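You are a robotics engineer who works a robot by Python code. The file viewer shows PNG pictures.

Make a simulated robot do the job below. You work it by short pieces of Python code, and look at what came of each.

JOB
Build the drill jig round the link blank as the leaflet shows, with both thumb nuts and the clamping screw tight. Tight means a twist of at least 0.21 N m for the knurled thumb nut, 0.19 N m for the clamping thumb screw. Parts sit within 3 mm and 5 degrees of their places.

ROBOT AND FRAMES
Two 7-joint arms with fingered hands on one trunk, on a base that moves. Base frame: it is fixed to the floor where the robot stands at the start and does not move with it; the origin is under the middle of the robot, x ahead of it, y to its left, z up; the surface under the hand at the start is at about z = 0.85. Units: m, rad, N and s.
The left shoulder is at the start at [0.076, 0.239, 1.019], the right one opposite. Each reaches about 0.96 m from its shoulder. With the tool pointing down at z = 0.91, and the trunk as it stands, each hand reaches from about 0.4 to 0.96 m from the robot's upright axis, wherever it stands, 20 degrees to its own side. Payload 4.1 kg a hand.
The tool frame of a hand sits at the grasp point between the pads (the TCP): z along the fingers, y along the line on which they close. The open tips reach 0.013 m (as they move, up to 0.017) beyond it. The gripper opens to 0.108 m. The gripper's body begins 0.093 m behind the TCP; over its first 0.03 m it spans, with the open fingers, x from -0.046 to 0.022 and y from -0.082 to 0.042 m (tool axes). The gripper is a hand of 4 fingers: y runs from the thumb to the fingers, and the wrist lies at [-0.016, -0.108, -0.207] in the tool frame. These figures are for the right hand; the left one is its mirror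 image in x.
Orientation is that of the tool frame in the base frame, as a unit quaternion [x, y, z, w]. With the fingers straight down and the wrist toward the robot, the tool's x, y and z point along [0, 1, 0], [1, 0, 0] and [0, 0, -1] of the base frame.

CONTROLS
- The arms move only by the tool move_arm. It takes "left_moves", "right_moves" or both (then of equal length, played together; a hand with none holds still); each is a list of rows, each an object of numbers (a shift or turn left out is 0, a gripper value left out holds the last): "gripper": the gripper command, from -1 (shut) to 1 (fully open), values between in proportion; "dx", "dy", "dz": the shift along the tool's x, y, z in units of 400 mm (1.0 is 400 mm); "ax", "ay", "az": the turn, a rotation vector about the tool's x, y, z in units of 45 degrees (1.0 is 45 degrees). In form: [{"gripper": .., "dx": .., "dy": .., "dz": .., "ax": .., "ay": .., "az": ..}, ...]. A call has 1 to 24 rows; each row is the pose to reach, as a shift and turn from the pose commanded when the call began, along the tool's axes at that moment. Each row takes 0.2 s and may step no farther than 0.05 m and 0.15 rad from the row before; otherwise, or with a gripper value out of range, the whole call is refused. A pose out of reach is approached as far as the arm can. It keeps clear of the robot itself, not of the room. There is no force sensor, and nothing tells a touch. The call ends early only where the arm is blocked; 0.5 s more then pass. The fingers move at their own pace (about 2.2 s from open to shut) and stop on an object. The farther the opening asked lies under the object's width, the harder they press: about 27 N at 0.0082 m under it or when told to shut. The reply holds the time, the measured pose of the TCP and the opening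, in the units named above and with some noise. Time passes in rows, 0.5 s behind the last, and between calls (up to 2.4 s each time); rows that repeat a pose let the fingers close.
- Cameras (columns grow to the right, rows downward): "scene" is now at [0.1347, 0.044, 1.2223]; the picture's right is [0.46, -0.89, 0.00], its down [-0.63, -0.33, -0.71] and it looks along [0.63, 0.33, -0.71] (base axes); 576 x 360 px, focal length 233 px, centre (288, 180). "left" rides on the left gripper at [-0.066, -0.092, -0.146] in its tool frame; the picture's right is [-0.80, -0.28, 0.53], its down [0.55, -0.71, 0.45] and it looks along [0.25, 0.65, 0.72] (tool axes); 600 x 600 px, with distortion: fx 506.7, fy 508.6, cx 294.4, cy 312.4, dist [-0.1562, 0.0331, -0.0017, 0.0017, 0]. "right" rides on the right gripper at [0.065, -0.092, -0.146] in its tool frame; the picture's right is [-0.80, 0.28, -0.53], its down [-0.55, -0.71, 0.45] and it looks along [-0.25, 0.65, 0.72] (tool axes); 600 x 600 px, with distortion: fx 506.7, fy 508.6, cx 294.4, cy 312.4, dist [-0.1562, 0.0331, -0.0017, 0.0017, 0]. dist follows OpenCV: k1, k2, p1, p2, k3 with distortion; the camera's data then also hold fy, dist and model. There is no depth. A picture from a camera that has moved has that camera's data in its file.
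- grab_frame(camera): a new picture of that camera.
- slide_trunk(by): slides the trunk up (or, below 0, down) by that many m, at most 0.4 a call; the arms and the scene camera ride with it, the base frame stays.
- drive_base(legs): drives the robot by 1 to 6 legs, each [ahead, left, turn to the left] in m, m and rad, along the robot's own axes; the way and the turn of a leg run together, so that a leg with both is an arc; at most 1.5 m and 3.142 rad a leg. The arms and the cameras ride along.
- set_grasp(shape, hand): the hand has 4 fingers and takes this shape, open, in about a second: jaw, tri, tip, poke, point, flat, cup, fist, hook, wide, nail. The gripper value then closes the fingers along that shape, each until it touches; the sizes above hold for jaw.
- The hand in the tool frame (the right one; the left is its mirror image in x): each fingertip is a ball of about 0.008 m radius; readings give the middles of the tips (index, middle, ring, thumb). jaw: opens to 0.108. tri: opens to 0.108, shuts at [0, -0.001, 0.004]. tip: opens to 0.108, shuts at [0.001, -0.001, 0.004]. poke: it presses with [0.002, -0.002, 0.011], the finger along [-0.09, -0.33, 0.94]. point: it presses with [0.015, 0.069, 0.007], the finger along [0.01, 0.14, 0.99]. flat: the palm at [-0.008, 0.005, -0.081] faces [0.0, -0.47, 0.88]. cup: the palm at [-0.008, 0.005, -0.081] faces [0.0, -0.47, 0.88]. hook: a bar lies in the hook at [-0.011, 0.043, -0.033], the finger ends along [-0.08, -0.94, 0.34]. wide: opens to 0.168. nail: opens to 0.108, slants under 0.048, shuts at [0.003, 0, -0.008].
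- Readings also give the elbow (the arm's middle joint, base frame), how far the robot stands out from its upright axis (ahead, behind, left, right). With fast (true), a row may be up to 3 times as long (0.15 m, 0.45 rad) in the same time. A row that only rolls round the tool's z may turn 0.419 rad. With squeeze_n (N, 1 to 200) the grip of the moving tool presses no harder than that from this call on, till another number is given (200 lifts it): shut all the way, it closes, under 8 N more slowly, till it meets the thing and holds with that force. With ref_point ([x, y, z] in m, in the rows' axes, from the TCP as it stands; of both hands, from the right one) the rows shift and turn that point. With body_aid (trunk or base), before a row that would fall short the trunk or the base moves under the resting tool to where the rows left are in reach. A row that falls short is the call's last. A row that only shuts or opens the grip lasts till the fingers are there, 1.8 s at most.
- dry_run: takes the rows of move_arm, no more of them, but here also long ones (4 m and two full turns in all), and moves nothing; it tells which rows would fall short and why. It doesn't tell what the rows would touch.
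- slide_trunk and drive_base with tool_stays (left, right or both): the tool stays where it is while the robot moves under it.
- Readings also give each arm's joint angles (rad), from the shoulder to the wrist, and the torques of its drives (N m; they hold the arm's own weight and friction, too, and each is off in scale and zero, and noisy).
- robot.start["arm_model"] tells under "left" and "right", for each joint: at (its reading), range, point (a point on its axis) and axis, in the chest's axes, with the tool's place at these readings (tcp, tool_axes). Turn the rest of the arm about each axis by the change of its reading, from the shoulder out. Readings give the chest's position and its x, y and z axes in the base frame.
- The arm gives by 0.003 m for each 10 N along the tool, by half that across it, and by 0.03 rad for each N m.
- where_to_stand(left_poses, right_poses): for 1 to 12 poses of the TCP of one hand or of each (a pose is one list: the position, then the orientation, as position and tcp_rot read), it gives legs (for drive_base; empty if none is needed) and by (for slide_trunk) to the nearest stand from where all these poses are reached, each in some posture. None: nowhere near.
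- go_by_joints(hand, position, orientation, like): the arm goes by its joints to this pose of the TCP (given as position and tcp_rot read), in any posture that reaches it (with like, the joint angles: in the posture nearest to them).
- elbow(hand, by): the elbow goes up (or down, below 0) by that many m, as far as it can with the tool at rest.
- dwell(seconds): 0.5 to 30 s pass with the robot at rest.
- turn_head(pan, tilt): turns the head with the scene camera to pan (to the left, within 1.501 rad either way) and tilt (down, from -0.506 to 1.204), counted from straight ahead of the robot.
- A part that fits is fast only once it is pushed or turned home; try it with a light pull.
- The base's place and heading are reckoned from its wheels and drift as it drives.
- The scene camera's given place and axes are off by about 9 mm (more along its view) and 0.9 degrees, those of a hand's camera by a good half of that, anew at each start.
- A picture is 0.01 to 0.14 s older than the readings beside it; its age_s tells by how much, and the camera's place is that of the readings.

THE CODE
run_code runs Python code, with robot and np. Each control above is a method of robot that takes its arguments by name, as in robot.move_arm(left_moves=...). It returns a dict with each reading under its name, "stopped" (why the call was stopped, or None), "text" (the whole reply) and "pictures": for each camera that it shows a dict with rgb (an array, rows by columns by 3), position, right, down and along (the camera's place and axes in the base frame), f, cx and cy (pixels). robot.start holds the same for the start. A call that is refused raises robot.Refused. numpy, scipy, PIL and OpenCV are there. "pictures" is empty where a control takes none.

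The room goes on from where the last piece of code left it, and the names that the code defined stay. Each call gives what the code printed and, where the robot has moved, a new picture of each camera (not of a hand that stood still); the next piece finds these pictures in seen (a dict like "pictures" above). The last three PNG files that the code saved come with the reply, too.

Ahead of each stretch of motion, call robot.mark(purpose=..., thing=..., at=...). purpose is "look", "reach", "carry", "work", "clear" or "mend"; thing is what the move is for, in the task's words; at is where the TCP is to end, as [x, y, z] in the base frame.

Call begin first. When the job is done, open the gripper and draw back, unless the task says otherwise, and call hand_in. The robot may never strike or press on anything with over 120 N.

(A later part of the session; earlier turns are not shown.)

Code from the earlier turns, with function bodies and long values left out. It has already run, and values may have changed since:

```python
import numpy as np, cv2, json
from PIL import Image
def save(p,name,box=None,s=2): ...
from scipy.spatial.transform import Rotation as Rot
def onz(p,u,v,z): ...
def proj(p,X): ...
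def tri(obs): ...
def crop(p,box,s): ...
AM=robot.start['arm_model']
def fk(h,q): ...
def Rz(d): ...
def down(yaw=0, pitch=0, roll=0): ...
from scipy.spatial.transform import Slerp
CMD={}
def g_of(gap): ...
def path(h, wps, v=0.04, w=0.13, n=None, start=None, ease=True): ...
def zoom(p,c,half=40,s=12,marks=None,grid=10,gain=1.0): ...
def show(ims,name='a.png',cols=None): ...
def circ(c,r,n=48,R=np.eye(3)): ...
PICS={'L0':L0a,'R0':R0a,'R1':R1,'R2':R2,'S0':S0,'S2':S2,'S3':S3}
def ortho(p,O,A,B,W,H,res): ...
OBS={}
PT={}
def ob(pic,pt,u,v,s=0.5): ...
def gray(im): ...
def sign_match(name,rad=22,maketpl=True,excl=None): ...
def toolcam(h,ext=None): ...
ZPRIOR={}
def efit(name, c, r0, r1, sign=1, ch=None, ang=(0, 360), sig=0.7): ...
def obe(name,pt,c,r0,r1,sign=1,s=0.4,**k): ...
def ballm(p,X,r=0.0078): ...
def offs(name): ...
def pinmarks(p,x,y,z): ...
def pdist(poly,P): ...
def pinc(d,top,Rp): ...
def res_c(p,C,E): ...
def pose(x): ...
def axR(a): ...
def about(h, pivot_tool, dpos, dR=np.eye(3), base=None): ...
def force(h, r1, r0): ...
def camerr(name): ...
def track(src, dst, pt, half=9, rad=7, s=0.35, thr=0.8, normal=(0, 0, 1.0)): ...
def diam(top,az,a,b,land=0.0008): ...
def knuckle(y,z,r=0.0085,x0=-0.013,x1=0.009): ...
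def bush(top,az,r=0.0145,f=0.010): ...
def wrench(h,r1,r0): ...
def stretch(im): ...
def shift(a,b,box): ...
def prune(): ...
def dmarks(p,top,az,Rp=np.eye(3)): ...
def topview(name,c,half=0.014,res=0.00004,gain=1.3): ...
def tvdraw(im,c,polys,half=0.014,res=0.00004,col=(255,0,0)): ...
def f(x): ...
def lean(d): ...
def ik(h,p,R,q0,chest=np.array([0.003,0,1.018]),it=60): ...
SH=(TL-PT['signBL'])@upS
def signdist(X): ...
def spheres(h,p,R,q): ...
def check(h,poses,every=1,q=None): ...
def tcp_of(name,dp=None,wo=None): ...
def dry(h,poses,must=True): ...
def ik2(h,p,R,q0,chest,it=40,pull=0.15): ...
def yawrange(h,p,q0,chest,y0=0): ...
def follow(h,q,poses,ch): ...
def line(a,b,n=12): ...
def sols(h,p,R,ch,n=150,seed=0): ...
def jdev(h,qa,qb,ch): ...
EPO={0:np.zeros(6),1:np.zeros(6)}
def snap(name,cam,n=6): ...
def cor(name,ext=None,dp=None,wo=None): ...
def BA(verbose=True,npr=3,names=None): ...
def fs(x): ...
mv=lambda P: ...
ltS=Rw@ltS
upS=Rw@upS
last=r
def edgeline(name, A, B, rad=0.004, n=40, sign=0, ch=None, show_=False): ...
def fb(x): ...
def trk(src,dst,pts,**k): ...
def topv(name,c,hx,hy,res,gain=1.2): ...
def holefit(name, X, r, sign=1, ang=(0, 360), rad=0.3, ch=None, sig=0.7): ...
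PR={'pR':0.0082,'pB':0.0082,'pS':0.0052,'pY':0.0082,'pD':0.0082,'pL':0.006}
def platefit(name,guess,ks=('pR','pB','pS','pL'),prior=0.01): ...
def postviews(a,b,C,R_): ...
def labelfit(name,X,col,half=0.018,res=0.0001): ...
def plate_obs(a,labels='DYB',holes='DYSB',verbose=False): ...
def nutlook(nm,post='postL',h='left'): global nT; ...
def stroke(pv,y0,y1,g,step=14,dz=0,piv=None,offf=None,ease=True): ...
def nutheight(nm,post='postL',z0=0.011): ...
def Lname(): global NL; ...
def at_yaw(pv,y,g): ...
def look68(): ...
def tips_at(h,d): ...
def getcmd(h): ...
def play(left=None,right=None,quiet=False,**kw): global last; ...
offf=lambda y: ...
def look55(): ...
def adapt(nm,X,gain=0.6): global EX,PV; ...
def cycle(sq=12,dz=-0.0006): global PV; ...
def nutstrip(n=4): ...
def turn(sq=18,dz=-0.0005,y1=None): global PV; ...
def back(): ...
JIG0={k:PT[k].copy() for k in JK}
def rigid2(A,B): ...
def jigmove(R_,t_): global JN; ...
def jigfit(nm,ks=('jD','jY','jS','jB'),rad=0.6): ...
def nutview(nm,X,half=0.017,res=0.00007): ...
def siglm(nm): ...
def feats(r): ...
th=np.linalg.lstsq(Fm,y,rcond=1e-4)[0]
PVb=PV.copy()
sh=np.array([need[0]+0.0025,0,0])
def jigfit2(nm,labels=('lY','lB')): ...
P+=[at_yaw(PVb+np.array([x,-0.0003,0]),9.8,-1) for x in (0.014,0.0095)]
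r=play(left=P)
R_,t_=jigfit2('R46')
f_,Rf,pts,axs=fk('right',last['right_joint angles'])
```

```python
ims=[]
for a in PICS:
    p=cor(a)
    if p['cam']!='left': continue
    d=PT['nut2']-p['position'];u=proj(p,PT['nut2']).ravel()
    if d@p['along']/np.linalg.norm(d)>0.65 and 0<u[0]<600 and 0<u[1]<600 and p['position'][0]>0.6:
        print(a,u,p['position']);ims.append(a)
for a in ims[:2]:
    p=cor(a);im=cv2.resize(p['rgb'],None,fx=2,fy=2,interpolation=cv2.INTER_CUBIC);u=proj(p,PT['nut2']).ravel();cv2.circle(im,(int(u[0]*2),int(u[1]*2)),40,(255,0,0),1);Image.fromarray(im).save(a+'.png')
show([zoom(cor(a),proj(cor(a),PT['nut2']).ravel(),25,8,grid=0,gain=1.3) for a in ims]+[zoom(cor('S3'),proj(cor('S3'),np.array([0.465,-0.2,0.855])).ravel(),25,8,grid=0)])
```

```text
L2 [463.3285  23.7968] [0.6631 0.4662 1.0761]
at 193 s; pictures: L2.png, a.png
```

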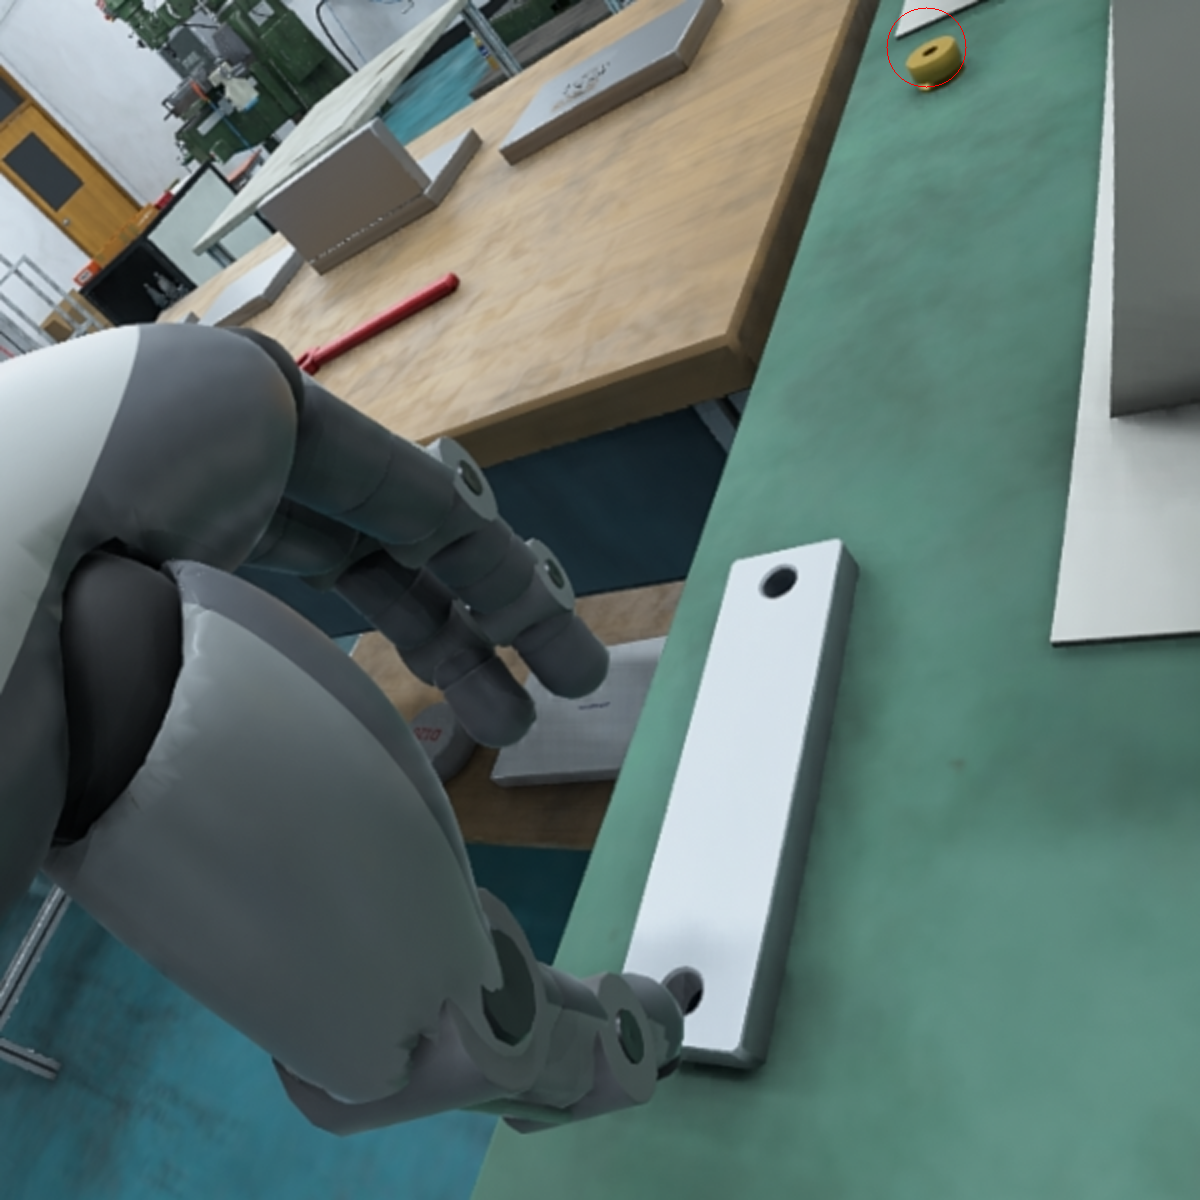

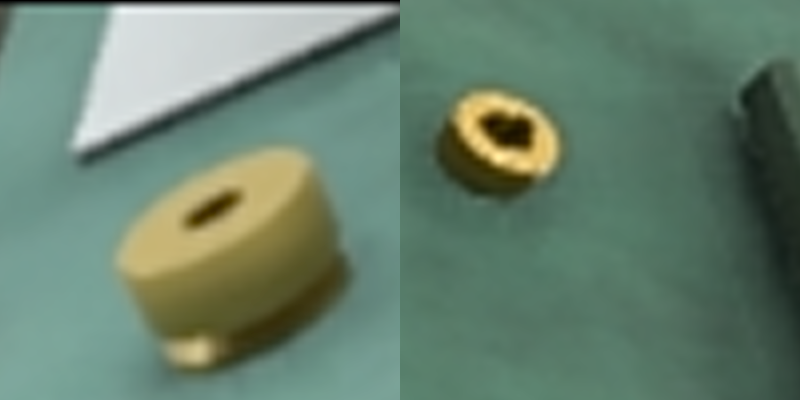

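```python
PT['nut2']=onz(cor('L2'),464.6,25.1,0.8631);print(PT['nut2'])
def obst(X):
    X=np.atleast_2d(X);d1=signdist(X)
    # space behind the sign with its struts
    lo=np.array([0.66,-0.135,0.8]);hi=np.array([0.752,0.3,1.0]);d2=np.linalg.norm(X-np.clip(X,lo,hi),axis=1)
    B=np.array([0.71,-0.145,0.85]);U=np.array([0.15,0,0.26]);L_=np.linalg.norm(U);U=U/L_;D=X-B
    d3=np.linalg.norm(D-np.clip(D@U,0,L_)[:,None]*U-np.clip(D[:,1],-0.5,0)[:,None]*[0,1,0],axis=1)
    return np.minimum(np.minimum(d1,d2),d3)
HS=np.array([[0.065,-0.092,-0.146,0.032],[0.03,-0.095,-0.16,0.025],[-0.016,-0.108,-0.207,0.068],[-0.016,-0.075,-0.163,0.05],[-0.013,-0.03,-0.11,0.045],[-0.012,0.01,-0.085,0.04],[-0.01,0.035,-0.045,0.03],[-0.003,-0.04,-0.05,0.022],[0,0.028,-0.005,0.015],[0,-0.028,-0.005,0.015]])
def armS(h,q,ch,hd):
    Rb=Rz(hd);f_,Rf,pts,_=fk(h,q);H=HS.copy()
    if h=='left': H[:,0]*=-1
    S=[np.r_[f_+Rf@x[:3],x[3]] for x in H]
    for u in np.linspace(0.3,1,4): S.append(np.r_[pts[5]+(pts[4]-pts[5])*u,0.056])
    for u in (0.5,1): S.append(np.r_[pts[4]+(pts[3]-pts[4])*u,0.07])
    for u in (0.3,0.6): S.append(np.r_[pts[3]+(pts[2]-pts[3])*u,0.07])
    S=np.array(S);S[:,:3]=S[:,:3]@Rb.T+ch;return S
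def clear(h,q,ch,hd):
    S=armS(h,q,ch,hd);d=obst(S[:,:3])-S[:,3];return d.min(),int(d.argmin())
def ikw(h,p_,R_,q,ch,hd,it=40,pull=0.15):
    Rb=Rz(hd);return ik2(h,Rb.T@(np.array(p_)-ch),Rb.T@R_,q,np.zeros(3),it,pull)
q0=np.array(last['right_joint angles']);lim=np.array(AM['right']['range'])
def follow(h,poses,q,ch,hd):
    out=[]
    for p_,R_,_ in poses:
        q,e=ikw(h,p_,R_,q,ch,hd,20);out.append((q,e,*clear(h,q,ch,hd)))
    return out
import time;t0=time.time();res=[]
g2=PT['nut2']-[0,0,0.002]
for bx,by,hd in [(0.05,0.05,30),(0.1,0.1,20),(0.1,0.05,40),(0.15,0.1,0),(0.15,0.2,0),(0.15,0.1,30),(0.2,0.15,0),(0.1,0.2,30),(0.1,-0.05,40)]:
  for tz in (1.3,1.42):
    ch=np.array([bx,by,tz])
    for yaw in (-60,-90,-120,-150):
        st=(ch+Rz(hd)@np.array([0.588,-0.06,-0.033]),down(50+hd),0)
        P=path('right',[((0.75,-0.03,1.25),down(yaw)),(g2+[0,0,0.25],),(g2,)],start=list(st),v=0.08,w=0.4,ease=False) if False else None
        W=[st,((0.75,-0.03,1.25),down((yaw+50+hd)/2),0),(g2+[0,0,0.25],down(yaw),0),(g2+[0,0,0.12],down(yaw),0),(g2,down(yaw),0)]
        PP=[]
        for a,b in zip(W[:-1],W[1:]):
            for u in (0.5,1): PP.append((np.array(a[0])*(1-u)+np.array(b[0])*u,Slerp([0,1],Rot.from_matrix([a[1],b[1]]))(u).as_matrix(),0))
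        o=follow('right',PP,q0,ch,hd);q,e,c_,i_=o[-1]
        res.append((bx,by,hd,tz,yaw,round(e*1e3,1),round(c_*1e3),i_,round(min((q-lim[:,0]).min(),(lim[:,1]-q).min()),2),np.round(q,2).tolist()))
print(time.time()-t0)
for x in sorted([x for x in res if x[5]<1],key=lambda x:-x[6])[:25]: print(x)
```

```text
[ 0.8461 -0.0666  0.8631]
3.601189374923706
(0.1, 0.05, 40, 1.3, -120, np.float64(0.0), 38, 6, np.float64(0.48), [1.11, 1.15, -1.79, 0.99, -1.39, 1.53, -0.33])
(0.1, 0.05, 40, 1.42, -120, np.float64(0.0), 38, 6, np.float64(0.56), [0.9, 0.9, -1.7, 0.6, -1.42, 1.44, -0.47])
(0.15, 0.1, 30, 1.3, -120, np.float64(0.0), 38, 6, np.float64(0.49), [1.2, 1.07, -1.84, 1.12, -1.44, 1.52, -0.26])
(0.15, 0.1, 30, 1.42, -120, np.float64(0.0), 38, 6, np.float64(0.58), [0.98, 0.85, -1.73, 0.78, -1.52, 1.43, -0.37])
(0.2, 0.15, 0, 1.3, -120, np.float64(0.0), 38, 6, np.float64(0.42), [1.39, 0.44, -1.94, 0.79, -1.44, 1.59, -0.44])
(0.1, 0.2, 30, 1.3, -120, np.float64(0.0), 38, 6, np.float64(0.5), [1.09, 1.14, -1.75, 0.91, -1.51, 1.51, -0.53])
(0.1, 0.2, 30, 1.42, -120, np.float64(0.0), 38, 6, np.float64(0.43), [0.9, 0.87, -1.67, 0.47, -1.52, 1.4, -0.68])
(0.1, -0.05, 40, 1.3, -120, np.float64(0.0), 38, 6, np.float64(0.42), [1.19, 0.95, -1.84, 0.83, -1.32, 1.59, -0.29])
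(0.1, -0.05, 40, 1.42, -120, np.float64(0.2), 38, 6, np.float64(0.28), [0.97, 0.66, -1.73, 0.32, -1.39, 1.53, -0.5])
(0.1, 0.05, 40, 1.3, -90, np.float64(0.0), 32, 3, np.float64(0.58), [1.13, 1.22, -1.76, 1.25, -1.72, 1.43, -0.54])
(0.1, 0.05, 40, 1.42, -90, np.float64(0.0), 32, 3, np.float64(0.71), [0.93, 1.0, -1.7, 0.93, -1.76, 1.3, -0.59])
(0.15, 0.1, 30, 1.3, -90, np.float64(0.0), 32, 3, np.float64(0.56), [1.21, 1.13, -1.8, 1.36, -1.77, 1.45, -0.48])
(0.15, 0.1, 30, 1.42, -90, np.float64(0.0), 32, 3, np.float64(0.68), [0.99, 0.93, -1.73, 1.06, -1.85, 1.33, -0.52])
(0.1, -0.05, 40, 1.3, -90, np.float64(0.0), 32, 3, np.float64(0.52), [1.22, 1.02, -1.82, 1.1, -1.63, 1.49, -0.5])
(0.1, -0.05, 40, 1.42, -90, np.float64(0.0), 32, 3, np.float64(0.63), [1.01, 0.8, -1.72, 0.75, -1.71, 1.38, -0.6])
(0.2, 0.15, 0, 1.3, -90, np.float64(0.0), 31, 11, np.float64(0.55), [1.42, 0.52, -1.9, 1.09, -1.75, 1.46, -0.64])
(0.1, 0.1, 20, 1.3, -120, np.float64(0.0), 29, 12, np.float64(0.39), [1.26, 0.68, -1.84, 0.6, -1.44, 1.61, -0.55])
(0.15, 0.1, 30, 1.42, -150, np.float64(0.1), 29, 6, np.float64(0.46), [0.93, 0.79, -1.74, 0.49, -1.18, 1.53, -0.2])
(0.1, 0.2, 30, 1.3, -150, np.float64(0.0), 29, 6, np.float64(0.37), [1.05, 1.05, -1.78, 0.6, -1.19, 1.64, -0.34])
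(0.1, 0.2, 30, 1.42, -90, np.float64(0.0), 29, 11, np.float64(0.79), [0.91, 1.01, -1.67, 0.87, -1.85, 1.22, -0.78])
(0.1, 0.05, 40, 1.3, -150, np.float64(0.0), 26, 11, np.float64(0.41), [1.06, 1.12, -1.81, 0.77, -1.07, 1.6, -0.1])
(0.2, 0.15, 0, 1.42, -120, np.float64(0.0), 26, 12, np.float64(0.15), [1.13, 0.15, -1.76, 0.18, -1.67, 1.52, -0.69])
(0.2, 0.15, 0, 1.42, -90, np.float64(0.0), 24, 11, np.float64(0.64), [1.19, 0.35, -1.82, 0.74, -1.9, 1.36, -0.74])
(0.1, 0.2, 30, 1.3, -90, np.float64(0.0), 24, 11, np.float64(0.63), [1.09, 1.24, -1.7, 1.2, -1.83, 1.37, -0.73])
(0.15, 0.1, 30, 1.3, -150, np.float64(0.0), 22, 11, np.float64(0.44), [1.15, 1.05, -1.84, 0.93, -1.13, 1.56, -0.02])
at 193 s; pictures: none, as the robot has not moved
```

```python
p=cor('L14')
for uv in [(20,460),(40,500),(40,590),(5,520)]: print(uv,onz(p,*uv,0.85).round(2),onz(p,*uv,0.0).round(2))
p=cor('L25')
for uv in [(200,3),(360,45),(425,52),(540,3)]: print(uv,onz(p,*uv,0.0).round(2))
def yr(h,P_,ch,hd,q,y0=0,marg=0.06):
    lim=np.array(AM[h]['range'])
    q,e=ikw(h,P_,down(y0),q,ch,hd,80)
    if e>0.002: return None
    out=[];cl=1;mx=0
    for sg in (-1,1):
        qq=q.copy();y=y0
        while abs(y-y0)<330:
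            q2,e=ikw(h,P_,down(y+sg*10),qq,ch,hd,25)
            if e>0.001 or np.abs(q2-qq).max()>0.5 or min((q2-lim[:,0]).min(),(lim[:,1]-q2).min())<marg: break
            mx=max(mx,np.abs(q2-qq).max());qq=q2;y+=sg*10;cl=min(cl,clear(h,qq,ch,hd)[0])
        out.append(y)
    return out,out[1]-out[0],round(cl*1e3),round(mx,2)
qn=np.array([1.1,1.1,-1.6,1.4,-1.4,1.3,-1.0])
for bx,by,hd in [(0.1,0.05,40),(0,0.05,40),(-0.1,0.05,40),(-0.05,0,20),(-0.1,0.05,0),(0,0.1,0),(0,0.2,0)]:
    for tz in (1.15,1.3,1.42):
        print((bx,by,hd,tz),yr('right',PT['postR']+[0,0,0.008],np.array([bx,by,tz]),hd,qn,y0=-40+hd),yr('right',PT['jS']+[0,0,0.03],np.array([bx,by,tz]),hd,qn,y0=-40+hd))
```

```text
(20, 460) [0.23 0.62 0.85] [-1.2  1.4  0. ]
(40, 500) [0.26 0.58 0.85] [-1.04  1.18  0.  ]
(40, 590) [0.26 0.52 0.85] [-1.02  0.86  0.  ]
(5, 520) [0.22 0.58 0.85] [-1.27  1.17  0.  ]
(200, 3) [-0.75 -3.27  0.  ]
(360, 45) [-0.56 -1.31  0.  ]
(425, 52) [-0.58 -0.96  0.  ]
(540, 3) [-0.88 -0.68  0.  ]
(0.1, 0.05, 40, 1.15) None ([-240, 10], 250, 52, np.float64(0.36))
(0.1, 0.05, 40, 1.3) ([-240, 0], 240, 44, np.float64(0.32)) ([-230, 30], 260, 53, np.float64(0.39))
(0.1, 0.05, 40, 1.42) ([-300, 30], 330, 57, np.float64(0.49)) ([-280, 40], 320, 58, np.float64(0.48))
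(0, 0.05, 40, 1.15) None ([-250, 90], 340, 81, np.float64(0.37))
(0, 0.05, 40, 1.3) ([-250, 0], 250, 77, np.float64(0.36)) ([-250, 120], 370, 87, np.float64(0.46))
(0, 0.05, 40, 1.42) ([-260, 10], 270, 77, np.float64(0.48)) ([-250, 30], 280, 87, np.float64(0.45))
(-0.1, 0.05, 40, 1.15) ([-270, 70], 340, 77, np.float64(0.37)) ([-270, 80], 350, 87, np.float64(0.37))
(-0.1, 0.05, 40, 1.3) ([-270, 90], 360, 77, np.float64(0.41)) ([-270, 90], 360, 87, np.float64(0.45))
(-0.1, 0.05, 40, 1.42) ([-330, 20], 350, 77, np.float64(0.43)) ([-330, 130], 460, 87, np.float64(0.5))
(-0.05, 0, 20, 1.15) ([-280, 80], 360, 77, np.float64(0.42)) ([-350, 80], 430, 87, np.float64(0.48))
(-0.05, 0, 20, 1.3) ([-350, 150], 500, 77, np.float64(0.37)) ([-350, 160], 510, 87, np.float64(0.37))
(-0.05, 0, 20, 1.42) ([-270, 140], 410, 77, np.float64(0.46)) ([-260, 150], 410, 87, np.float64(0.32))
(-0.1, 0.05, 0, 1.15) ([-310, 60], 370, 77, np.float64(0.36)) ([-100, 60], 160, 108, np.float64(0.32))
(-0.1, 0.05, 0, 1.3) ([-370, 140], 510, 77, np.float64(0.4)) ([-110, 60], 170, 107, np.float64(0.38))
(-0.1, 0.05, 0, 1.42) ([-120, 130], 250, 89, np.float64(0.22)) ([-70, 120], 190, 108, np.float64(0.29))
(0, 0.1, 0, 1.15) ([-320, 70], 390, 77, np.float64(0.44)) ([-370, 70], 440, 87, np.float64(0.37))
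(0, 0.1, 0, 1.3) ([-370, 150], 520, 77, np.float64(0.37)) ([-370, 160], 530, 87, np.float64(0.33))
(0, 0.1, 0, 1.42) ([-280, 30], 310, 77, np.float64(0.4)) ([-270, 150], 420, 87, np.float64(0.39))
(0, 0.2, 0, 1.15) ([-290, 60], 350, 77, np.float64(0.39)) ([-320, 70], 390, 87, np.float64(0.44))
(0, 0.2, 0, 1.3) ([-280, 130], 410, 77, np.float64(0.41)) ([-370, 150], 520, 87, np.float64(0.36))
(0, 0.2, 0, 1.42) ([-280, 10], 290, 77, np.float64(0.4)) ([-280, 140], 420, 87, np.float64(0.4))
at 193 s; pictures: none, as the robot has not moved
```

```python
A=CMD['left'];gO=g_of(0.05)
P=[(A[0],A[1],gO),(A[0]+[0,0,0.012],A[1],gO)]
P+=path('left',[(A[0]+[-0.004,0.006,0.045],down(3),gO),((0.37,0.46,1.02),down(-50),gO)],start=list(P[-1]),v=0.04,w=0.135)
dry('left',P)
robot.mark(purpose='clear',thing='knurled thumb nut',at=[0.37,0.46,1.02])
r=play(left=P)
nm=Lname();snap(nm,'left');snap('R47','right');snap('S28','scene')
print(sign_match(nm),sign_match('R47'),sign_match('S28'));trk('R38','R47',['bY','bB','bR'],half=7,rad=5)
print(plate_obs('R47',labels='YB'),plate_obs(nm));BA(npr=3,names=['jD','jY','jS','jB']);R_,t_=jigfit2('R47')
save(PICS[nm],'a.png')
```

```text
every row is in reach
left t 197.4 pos [0.3721 0.4608 1.0209] err mm [2.1 0.8 0.9] rot err deg [ 0.  -0.1 -0. ] gap 0.0495 
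   q [-0.698, 1.923, 1.091, 1.934, 2.262, -1.173, -0.38] tau [12.26, 10.6, 8.88, -3.3, -0.47, 0.61, 0.07] stopped None
13 8 14
['lY', 'lB', 'jD', 'jY', 'jS', 'jB'] ['lD', 'lY', 'lB', 'jD', 'jY', 'jS']
epoch 1 [ 0.8 -0.9 -1.2  0.1  0.2 -0.3] sd [0.7 0.8 0.7 0.2 0.2 0.2]
L40 19 rms 0.04 dp [ 2.9 -0.5  0.3 -0.1 -1.  -0.3] []
R47 17 rms 0.06 dp [ 1.5 -1.4  0.4  0.1 -0.6 -0.2] []
S28 14 rms 0.03 dp [-0.1  0.  -0.1 -0.   0.  -0. ] []
jD [0.4431 0.2749 0.9218] [0.5 0.6 0.2]
jY [0.4449 0.2429 0.9217] [0.4 0.6 0.2]
jS [0.4469 0.2058 0.9217] [0.4 0.5 0.2]
jB [0.4486 0.1708 0.9217] [0.5 0.6 0.3]
jig n 5 from start: postL [-1.8  1.9 -0. ] postR [-0.6  1.9 -0. ] res 0.05
at 197 s; pictures: scene, left, a.png
```

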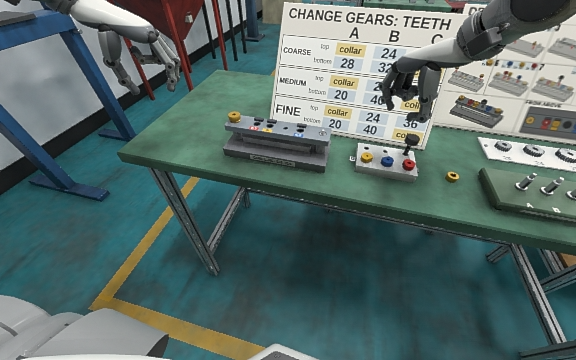

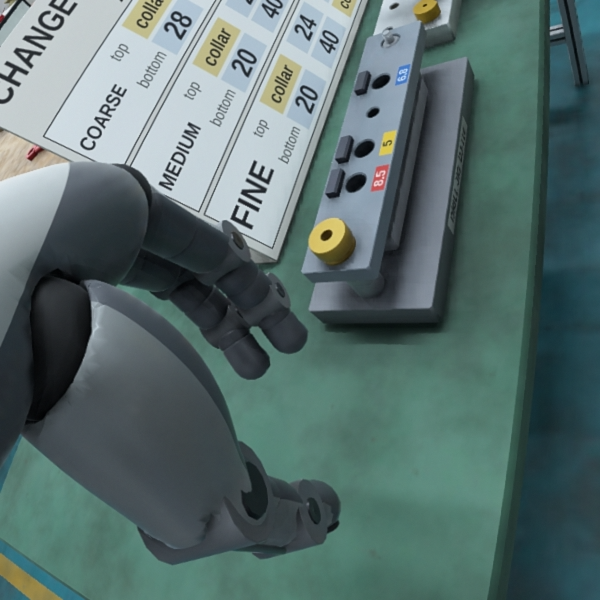

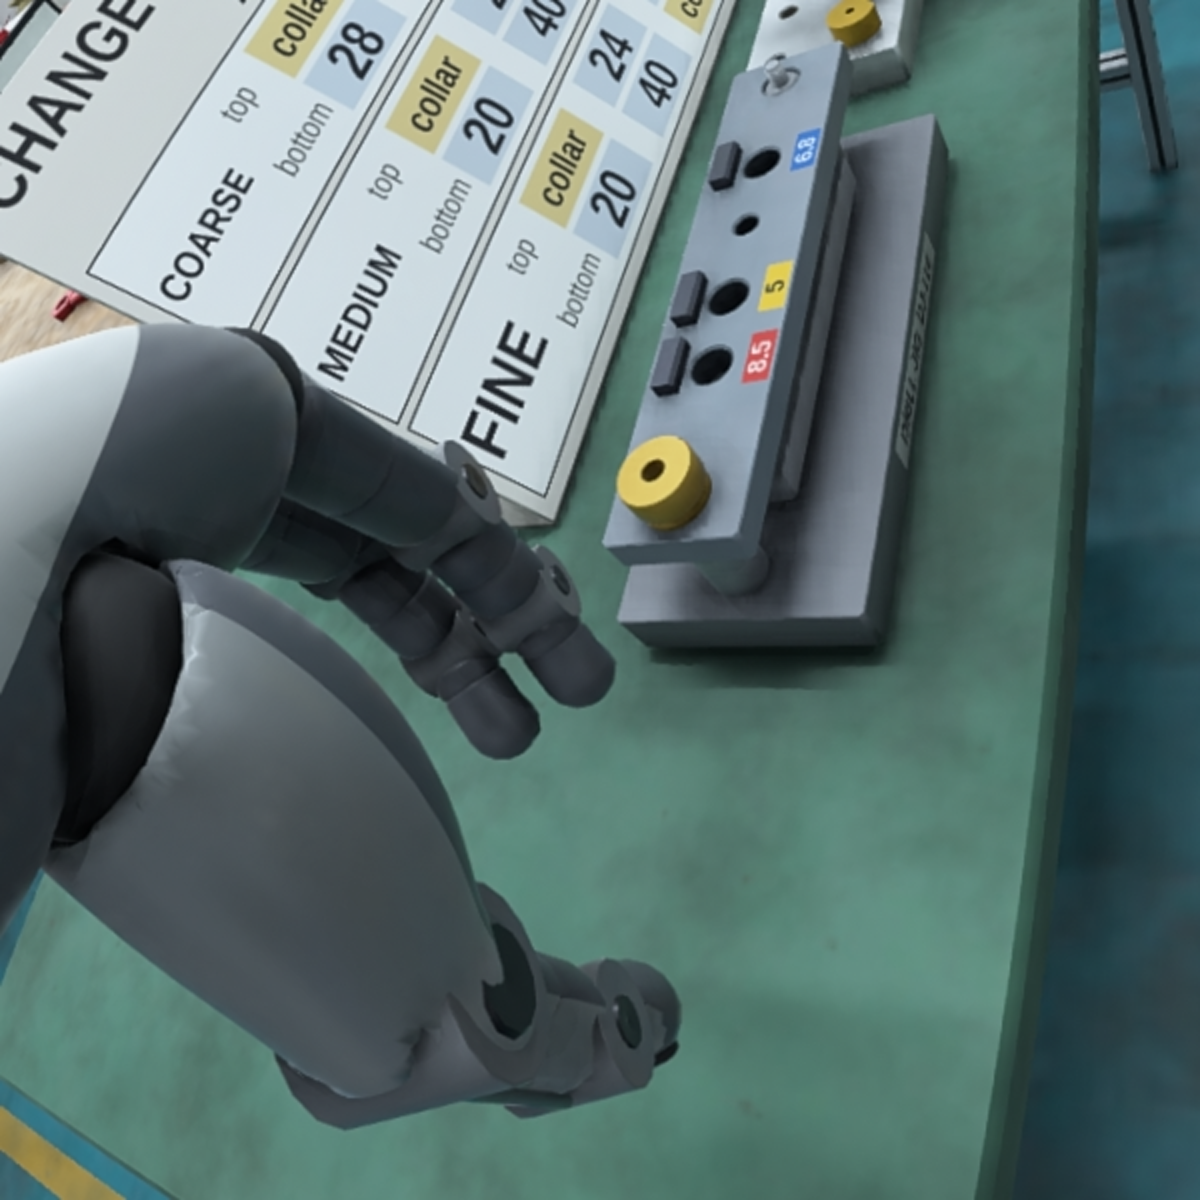

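```python
robot.mark(purpose='reach',thing='knurled thumb nut',at=PT['nut2'].tolist())
def sync(r):
    global last
    last=r
    for h in CMD: CMD[h]=[*getcmd(h),CMD[h][2]]
    print({k:r.get(k) for k in ['time_s','stopped','cut short','robot x, y, heading','chest position','right_position','left_position','right_joint angles']})
r=robot.slide_trunk(by=0.29);sync(r)
assert not r['stopped'] and r['right_position'][2]>1.25
r=robot.drive_base(legs=[[0.216,-0.063,0.70]]);sync(r)
r=robot.turn_head(pan=-0.4,tilt=0.8)
r=robot.set_grasp(shape='tri',hand='right');sync(r);print(r['right_finger_gap'],r['stands out'])
EPOCH=2;EPO[2]=np.zeros(6)
snap('S29','scene');snap('R48','right');print(sign_match('S29'),sign_match('R48'))
save(PICS['S29'],'a.png',s=2.5)
```

```text
{'time_s': 201.6, 'stopped': None, 'cut short': None, 'robot x, y, heading': [-0.1201, 0.0364, -0.003], 'chest position': [-0.1101, 0.04, 1.3049], 'right_position': [0.4769, -0.0218, 1.275], 'left_position': [0.3703, 0.4601, 1.3099], 'right_joint angles': [1.716, 1.07, -1.309, 1.695, -1.344, 1.025, -2.986]}
{'time_s': 204.1, 'stopped': None, 'cut short': None, 'robot x, y, heading': [0.1093, 0.0595, 0.716], 'chest position': [0.1076, 0.0585, 1.3048], 'right_position': [0.5924, 0.3948, 1.2777], 'left_position': [0.1945, 0.6897, 1.3125], 'right_joint angles': [1.717, 1.072, -1.309, 1.698, -1.344, 1.026, -2.985]}
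{'time_s': 206.4, 'stopped': None, 'cut short': None, 'robot x, y, heading': [0.1093, 0.0595, 0.716], 'chest position': [0.1098, 0.0582, 1.3049], 'right_position': [0.5945, 0.3991, 1.2767], 'left_position': [0.1974, 0.6922, 1.3101], 'right_joint angles': [1.717, 1.072, -1.309, 1.696, -1.344, 1.026, -2.986]}
0.1024 [0.659, 0.289, 0.675, 0.523]
13 0
at 206 s; pictures: scene, right, left, a.png
```

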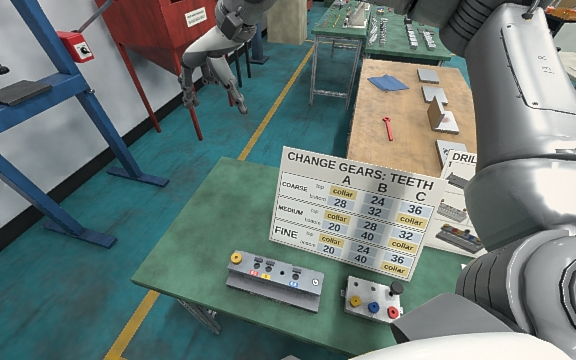

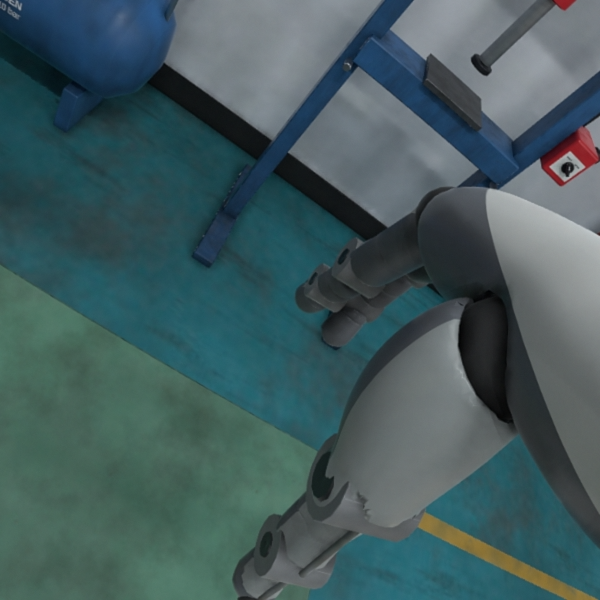

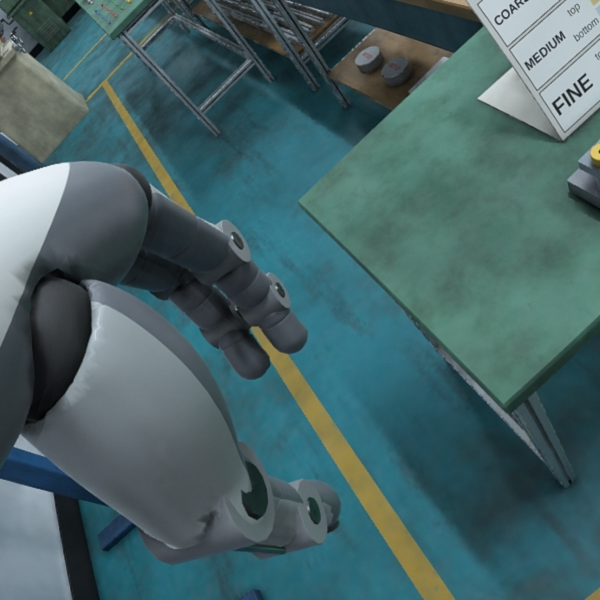

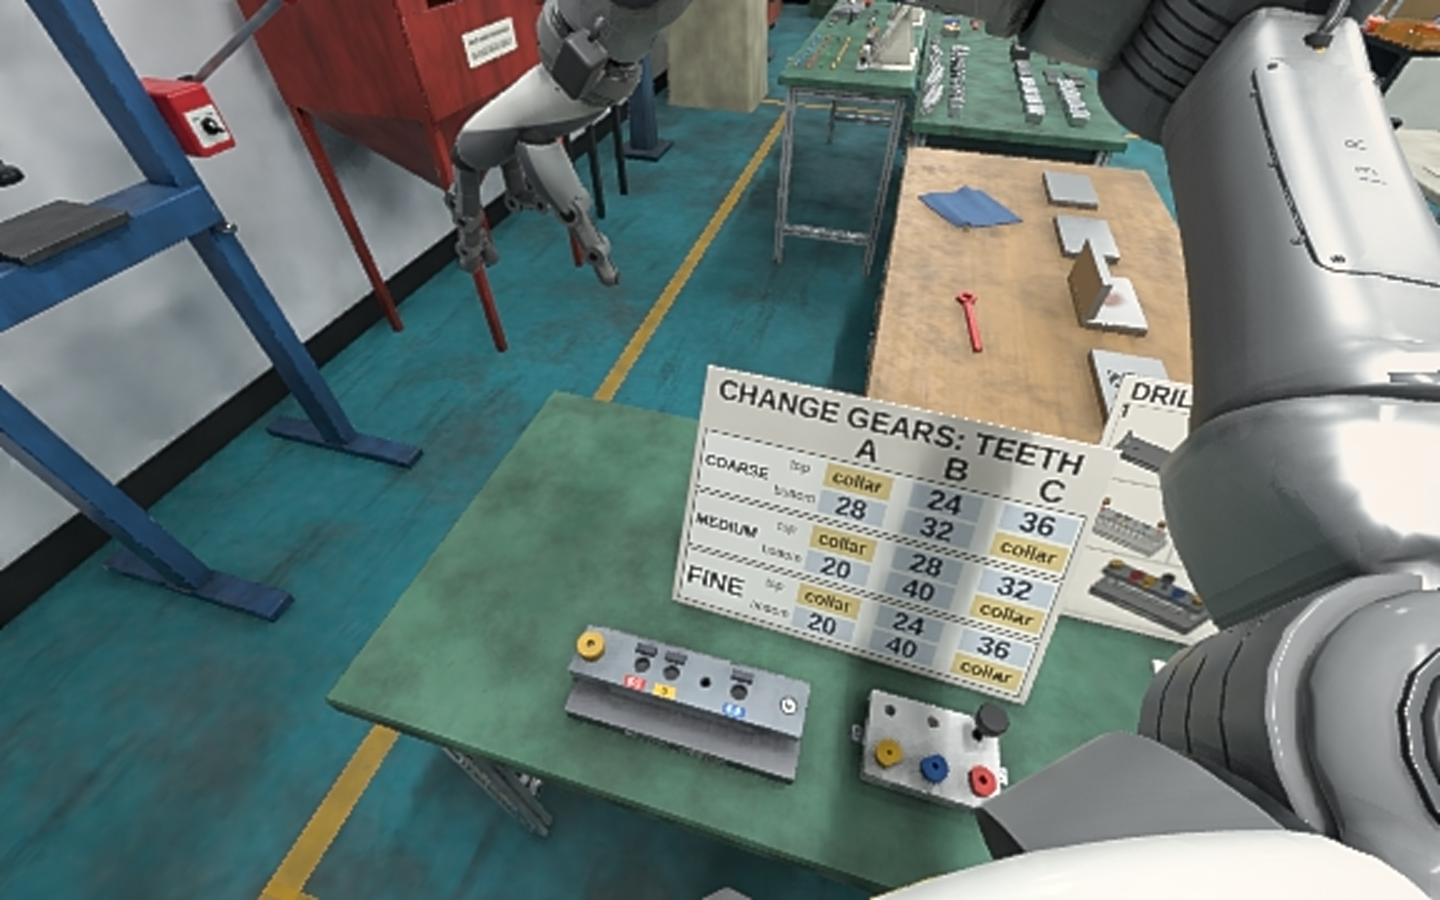

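```python
print(trk('S18','S29',['bY','bB','bR'],half=4,rad=4,thr=0.6,s=0.5))
BA(npr=1,names=[]);print(prune())
p=cor('S29');TL=PT['signBL']+upS*SH;TR=TL-ltS*0.42;print(TL,TR)
LF=np.array([[0.71,-0.145,0.85],[0.86,-0.145,1.11],[0.86,-0.3,1.11]])
show([zoom(p,proj(p,TL).ravel(),25,10,[proj(p,np.array([PT['signBL'],TL,TR]))]),zoom(p,proj(p,TR).ravel()+[0,-10],25,10,[proj(p,np.array([TL,TR,TR-upS*SH])),proj(p,LF)])])
CMD['right'][2]=1.0
ch=np.array(last['chest position']);hd=np.degrees(last['robot x, y, heading'][2]);q0=np.array(last['right_joint angles'])
g2=PT['nut2']-[0,0,0.002];YN=-108
P=path('right',[((0.70,0.2,1.26),down(10),g_of(0.07)),((0.82,0.0,1.2),down(-80),g_of(0.05)),(g2+[0,0.01,0.2],down(YN),g_of(0.046))],v=0.045,w=0.14)
P2=path('right',[(g2+[0,0,0.1],),(g2,)],start=list(P[-1]))
print(len(P));dry('right',P+P2,must=False)
for (p_,R_,_),(q,e,c_,i_) in list(zip(P+P2,follow('right',P+P2,q0,ch,hd)))[::2]: print(np.round(p_,3),np.round(q,2),round(e*1e3,1),round(c_*1e3),i_,np.round(Rz(hd)@fk('right',q)[2][3]+ch,2))
```

```text
{'bY': (array([1., 0.]), 0.82), 'bB': (array([1., 0.]), 0.95), 'bR': (array([1.2, 0.2]), 0.95)}
epoch 2 [-0.  -0.   3.6 -1.1  2.4 -0. ] sd [1.  1.  3.6 1.5 1.4 0.9]
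S29 12 rms 0.07 dp [-0. -0. -0. -0.  0.  0.] []
[]
[0.7086 0.2914 1.1121] [ 0.7086 -0.1286  1.1121]
29
right hand would fall short: row 18 (row 18: joint 7 at its end (1 is at the shoulder); short by 0.021 m and 3.979 rad; another posture of the arm reaches the last pose; with body_aid the robot looks for a place from which the rows are in reach)
[0.598 0.389 1.276] [ 1.71  1.08 -1.3   1.71 -1.39  1.04 -2.91] 0.1 199 9 [ 0.69 -0.04  1.45]
[0.616 0.355 1.275] [ 1.74  1.17 -1.32  1.82 -1.51  1.09 -2.62] 0.0 184 9 [ 0.69 -0.07  1.46]
[0.635 0.319 1.273] [ 1.78  1.25 -1.35  1.91 -1.61  1.16 -2.35] 0.0 168 8 [ 0.68 -0.1   1.47]
[0.654 0.284 1.27 ] [ 1.82  1.31 -1.39  1.97 -1.68  1.26 -2.1 ] 0.0 152 8 [ 0.68 -0.12  1.48]
[0.672 0.249 1.266] [ 1.85  1.36 -1.43  2.01 -1.72  1.38 -1.88] 0.0 144 8 [ 0.67 -0.14  1.49]
[0.691 0.215 1.262] [ 1.88  1.39 -1.48  2.03 -1.75  1.5  -1.69] 0.0 140 8 [ 0.67 -0.15  1.49]
[0.711 0.182 1.258] [ 1.91  1.42 -1.54  2.03 -1.76  1.6  -1.51] 0.0 138 9 [ 0.66 -0.16  1.49]
[0.731 0.149 1.253] [ 1.93  1.44 -1.61  2.   -1.75  1.7  -1.35] 0.0 131 9 [ 0.66 -0.17  1.49]
[0.751 0.116 1.247] [ 1.95  1.46 -1.68  1.95 -1.73  1.77 -1.2 ] 0.0 125 9 [ 0.66 -0.18  1.49]
[0.771 0.084 1.238] [ 1.95  1.47 -1.76  1.88 -1.71  1.83 -1.06] 0.0 122 9 [ 0.65 -0.18  1.49]
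[0.79  0.053 1.227] [ 1.95  1.49 -1.84  1.79 -1.67  1.87 -0.93] 0.0 122 9 [ 0.65 -0.19  1.49]
[0.808 0.022 1.213] [ 1.93  1.49 -1.9   1.69 -1.62  1.9  -0.8 ] 0.0 124 9 [ 0.66 -0.19  1.48]
[ 0.824 -0.008  1.192] [ 1.88  1.5  -1.95  1.59 -1.57  1.9  -0.67] 0.0 126 9 [ 0.66 -0.2   1.47]
[ 0.838 -0.037  1.122] [ 1.72  1.48 -1.98  1.48 -1.5   1.81 -0.51] 0.0 71 6 [ 0.67 -0.19  1.44]
[ 0.846 -0.057  1.061] [ 1.56  1.45 -1.96  1.38 -1.44  1.73 -0.41] 0.0 34 6 [ 0.68 -0.19  1.41]
[ 0.846 -0.064  1.004] [ 1.43  1.41 -1.93  1.35 -1.46  1.63 -0.39] 0.0 21 6 [ 0.69 -0.18  1.38]
[ 0.846 -0.067  0.919] [ 1.25  1.31 -1.89  1.25 -1.48  1.51 -0.38] 0.0 35 6 [ 0.7  -0.16  1.33]
[ 0.846 -0.067  0.861] [ 1.13  1.22 -1.84  1.15 -1.5   1.44 -0.39] 0.0 40 5 [ 0.7  -0.15  1.29]
at 206 s; pictures: scene, a.png
```

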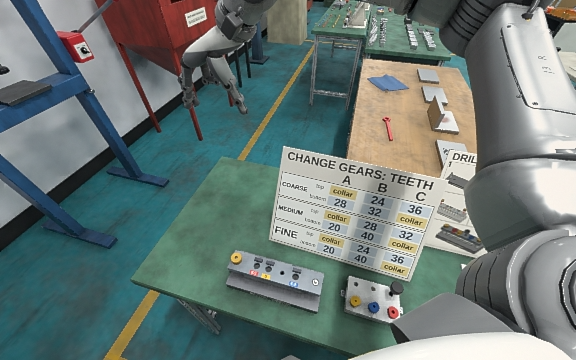

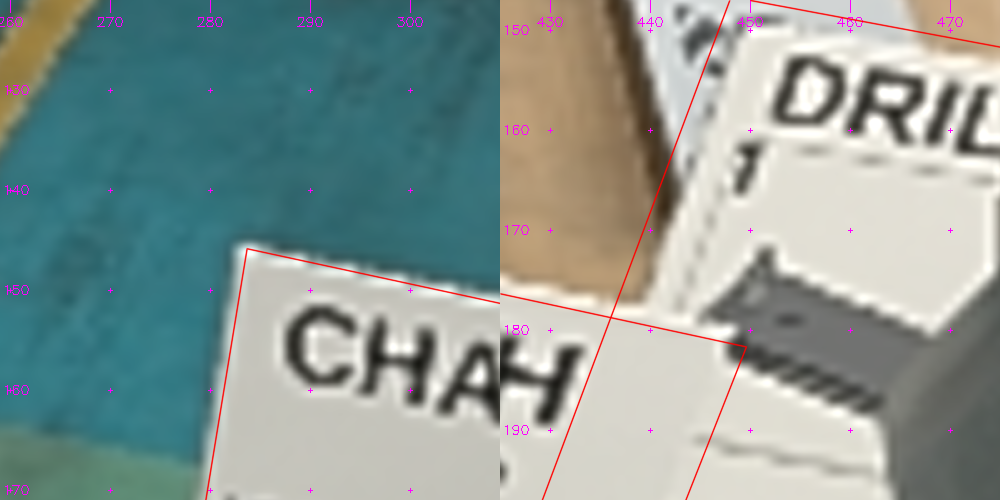

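```python
def mkrows(h,poses):
    p0,R0_,g0=CMD[h];rows=[];prev=np.zeros(3)
    for p_,R_,g_ in poses:
        d=R0_.T@(np.array(p_)-p0)/0.4;a=Rot.from_matrix(R0_.T@R_).as_rotvec();n_=np.linalg.norm(a)
        if n_>1e-6: a=min([a/n_*(n_+2*np.pi*k) for k in (-2,-1,0,1,2)],key=lambda v:np.linalg.norm(v-prev))
        elif np.linalg.norm(prev)>np.pi: a=prev/np.linalg.norm(prev)*2*np.pi*round(np.linalg.norm(prev)/2/np.pi)
        prev=a;a=a/(np.pi/4)
        rows.append(dict(gripper=float(g_),dx=float(d[0]),dy=float(d[1]),dz=float(d[2]),ax=float(a[0]),ay=float(a[1]),az=float(a[2])))
    return rows
P=path('right',[((0.70,0.22,1.26),down(10),g_of(0.07)),((0.83,0.04,1.17),down(-85),g_of(0.05)),(g2+[0.003,0.05,0.2],down(YN),g_of(0.046)),(g2+[0.002,0.028,0.11],)],v=0.045,w=0.145)
P2=path('right',[(g2+[0,0.003,0.04],),(g2,)],start=list(P[-1]))
print(len(P));dry('right',P+P2)
o=follow('right',P+P2,q0,ch,hd);print([(round(x[2]*1e3),x[3]) for x in o])
r=play(right=P[:-3]);print(r['right_elbow'],clear('right',np.array(r['right_joint angles']),ch,hd))
o=follow('right',P[-3:]+P2,np.array(r['right_joint angles']),ch,hd);print([(round(x[2]*1e3),x[3]) for x in o]);Prest=P[-3:]
```

```text
30
every row is in reach
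[(199, 9), (191, 9), (184, 9), (177, 9), (169, 8), (159, 8), (151, 8), (147, 8), (144, 8), (141, 8), (140, 8), (138, 8), (135, 9), (130, 9), (126, 9), (122, 9), (119, 9), (116, 9), (114, 9), (113, 9), (113, 9), (114, 9), (117, 9), (119, 9), (112, 6), (95, 6), (73, 6), (58, 6), (50, 6), (47, 6), (42, 6), (40, 5), (40, 5), (40, 5)]
right t 213.6 pos [ 0.8503 -0.0153  1.0672] err mm [1.2 0.2 2.7] rot err deg [ 0.   0.2 -0.3] gap 0.0461 
   q [1.63, 1.36, -2.03, 1.337, -1.375, 1.721, -0.398] tau [20.1, 5.15, 11.58, -3.65, 0.17, 0.15, 0.22] stopped None
[0.6902, -0.1511, 1.4197] (np.float64(0.07202958051876486), 6)
[(58, 6), (50, 6), (47, 6), (42, 6), (40, 5), (40, 5), (40, 5)]
at 214 s; pictures: scene, right
```

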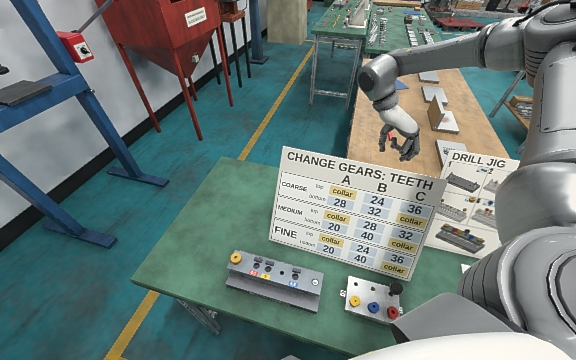

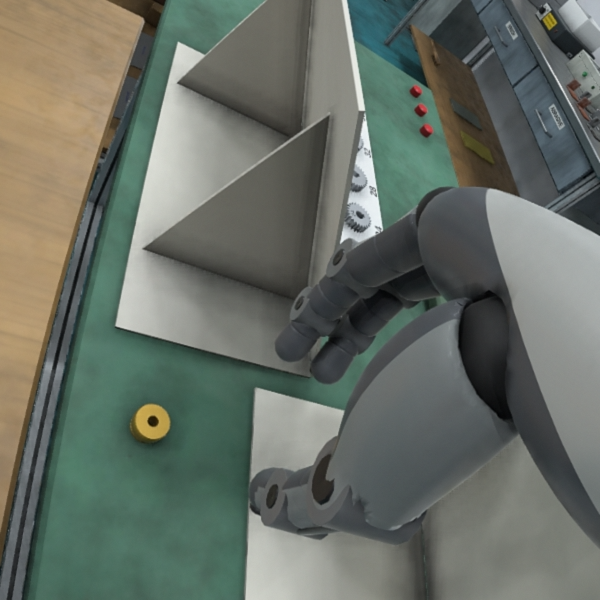

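```python
snap('R49','right');snap('S30','scene');sign_match('S30');BA(verbose=False);p=cor('R49')
X0=onz(p,152.5,421.5,0.8631);X,r_,e,uv=holefit('R49',X0,0.0043);print(X,r_,e,uv)
for nm_,uv_ in [('leaf foot back',(116,326)),('leaf foot front',(310,377)),('sign foot',(254,388))]: print(nm_,onz(p,*uv_,0.849))
print('leaf top',tri([(p,362,111),(cor('S30'),449,150)]))
show([zoom(p,uv,30,10,[proj(p,circ(X,0.0133)),proj(p,circ(X-[0,0,0.0165],0.0125))])])
PT['nut2']=X.copy();ob('R49','nut2',*uv,0.4);ob('L2','nut2',464.6,25.1,0.5);ZPRIOR['nut2']=(0.8631,0.0005);BA(npr=1,names=['nut2']);print(offs('R49'))
```

```text
[ 0.8462 -0.0676  0.8631] 0.004128800956568028 0.026675610860744676 [152.6073 420.8325]
leaf foot back [ 0.8856 -0.1429  0.849 ]
leaf foot front [ 0.6963 -0.1511  0.849 ]
sign foot [ 0.7563 -0.1237  0.849 ]
leaf top (array([ 0.8436, -0.1463,  1.1099]), [array([-0.1,  0.6]), array([ 0.1, -0.1])])
epoch 2 [ 0.   0.   3.6 -0.9  2.4 -0.1] sd [1.  1.  2.9 1.1 1.1 0.8]
S30 14 rms 0.04 dp [-0.   0.   0.1  0.   0.   0. ] []
nut2 [ 0.8463 -0.0675  0.8631] [0.9 1.3 0.5]
[-0.0001 -0.0053 -0.001 ]
at 214 s; pictures: a.png
```

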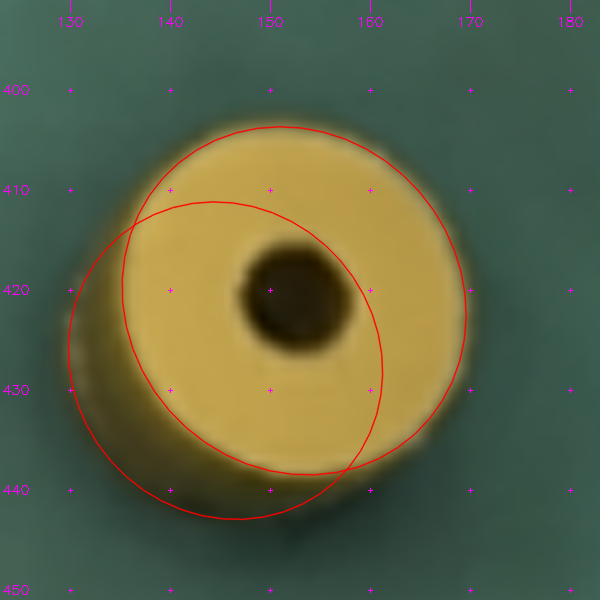

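```python
NTr=np.array([-0.0008,-0.0003,-0.002]);Rk=down(YN)
g2=PT['nut2']-Rk@NTr+offs('R49');print(g2)
P=path('right',[(g2+[0.002,0.033,0.115],),(g2+[0,0.004,0.05],),(g2+[0,0,0.03],)],v=0.035)
o=follow('right',P,np.array(last['right_joint angles']),ch,hd);print([(round(x[2]*1e3),x[3]) for x in o]);dry('right',P+[(g2,Rk,0)])
r=play(right=P);print(r['right_elbow'],clear('right',np.array(r['right_joint angles']),ch,hd),r['right_fingertips'])
snap('R50','right');p=cor('R50');X,r_,e,uv=holefit('R50',PT['nut2'],0.0043,rad=0.7);X,r_,e,uv=holefit('R50',X,0.0043);print(X-PT['nut2'],r_,e,uv)
show([zoom(p,uv,50,8,[proj(p,circ(X,0.0133)),proj(p,circ(X-[0,0,0.0165],0.0125))])])
```

```text
[ 0.8469 -0.0733  0.8601]
[(68, 6), (59, 6), (50, 6), (43, 6), (36, 6), (37, 5), (39, 5)]
every row is in reach
right t 215.5 pos [ 0.8459 -0.0738  0.8899] err mm [-1.  -0.5 -0.2] rot err deg [-0.1  0.4 -0.3] gap 0.0461 
   q [1.302, 1.262, -2.07, 1.223, -1.389, 1.382, -0.407] tau [20.54, 13.24, 9.0, -3.26, 0.04, 0.18, 0.27] stopped None
[0.7045, -0.1443, 1.3283] (np.float64(0.03637630772589106), 5) [[0.0087, 0.0301, 0.0043], [-0.0111, 0.0313, 0.0037], [-0.027, -0.008, -0.0597], [-0.0024, -0.0307, 0.0027]]
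[ 0.0009 -0.0014  0.    ] 0.004270783811763633 0.030509072319435775 [262.1783 431.9507]
at 215 s; pictures: scene, right, a.png
```

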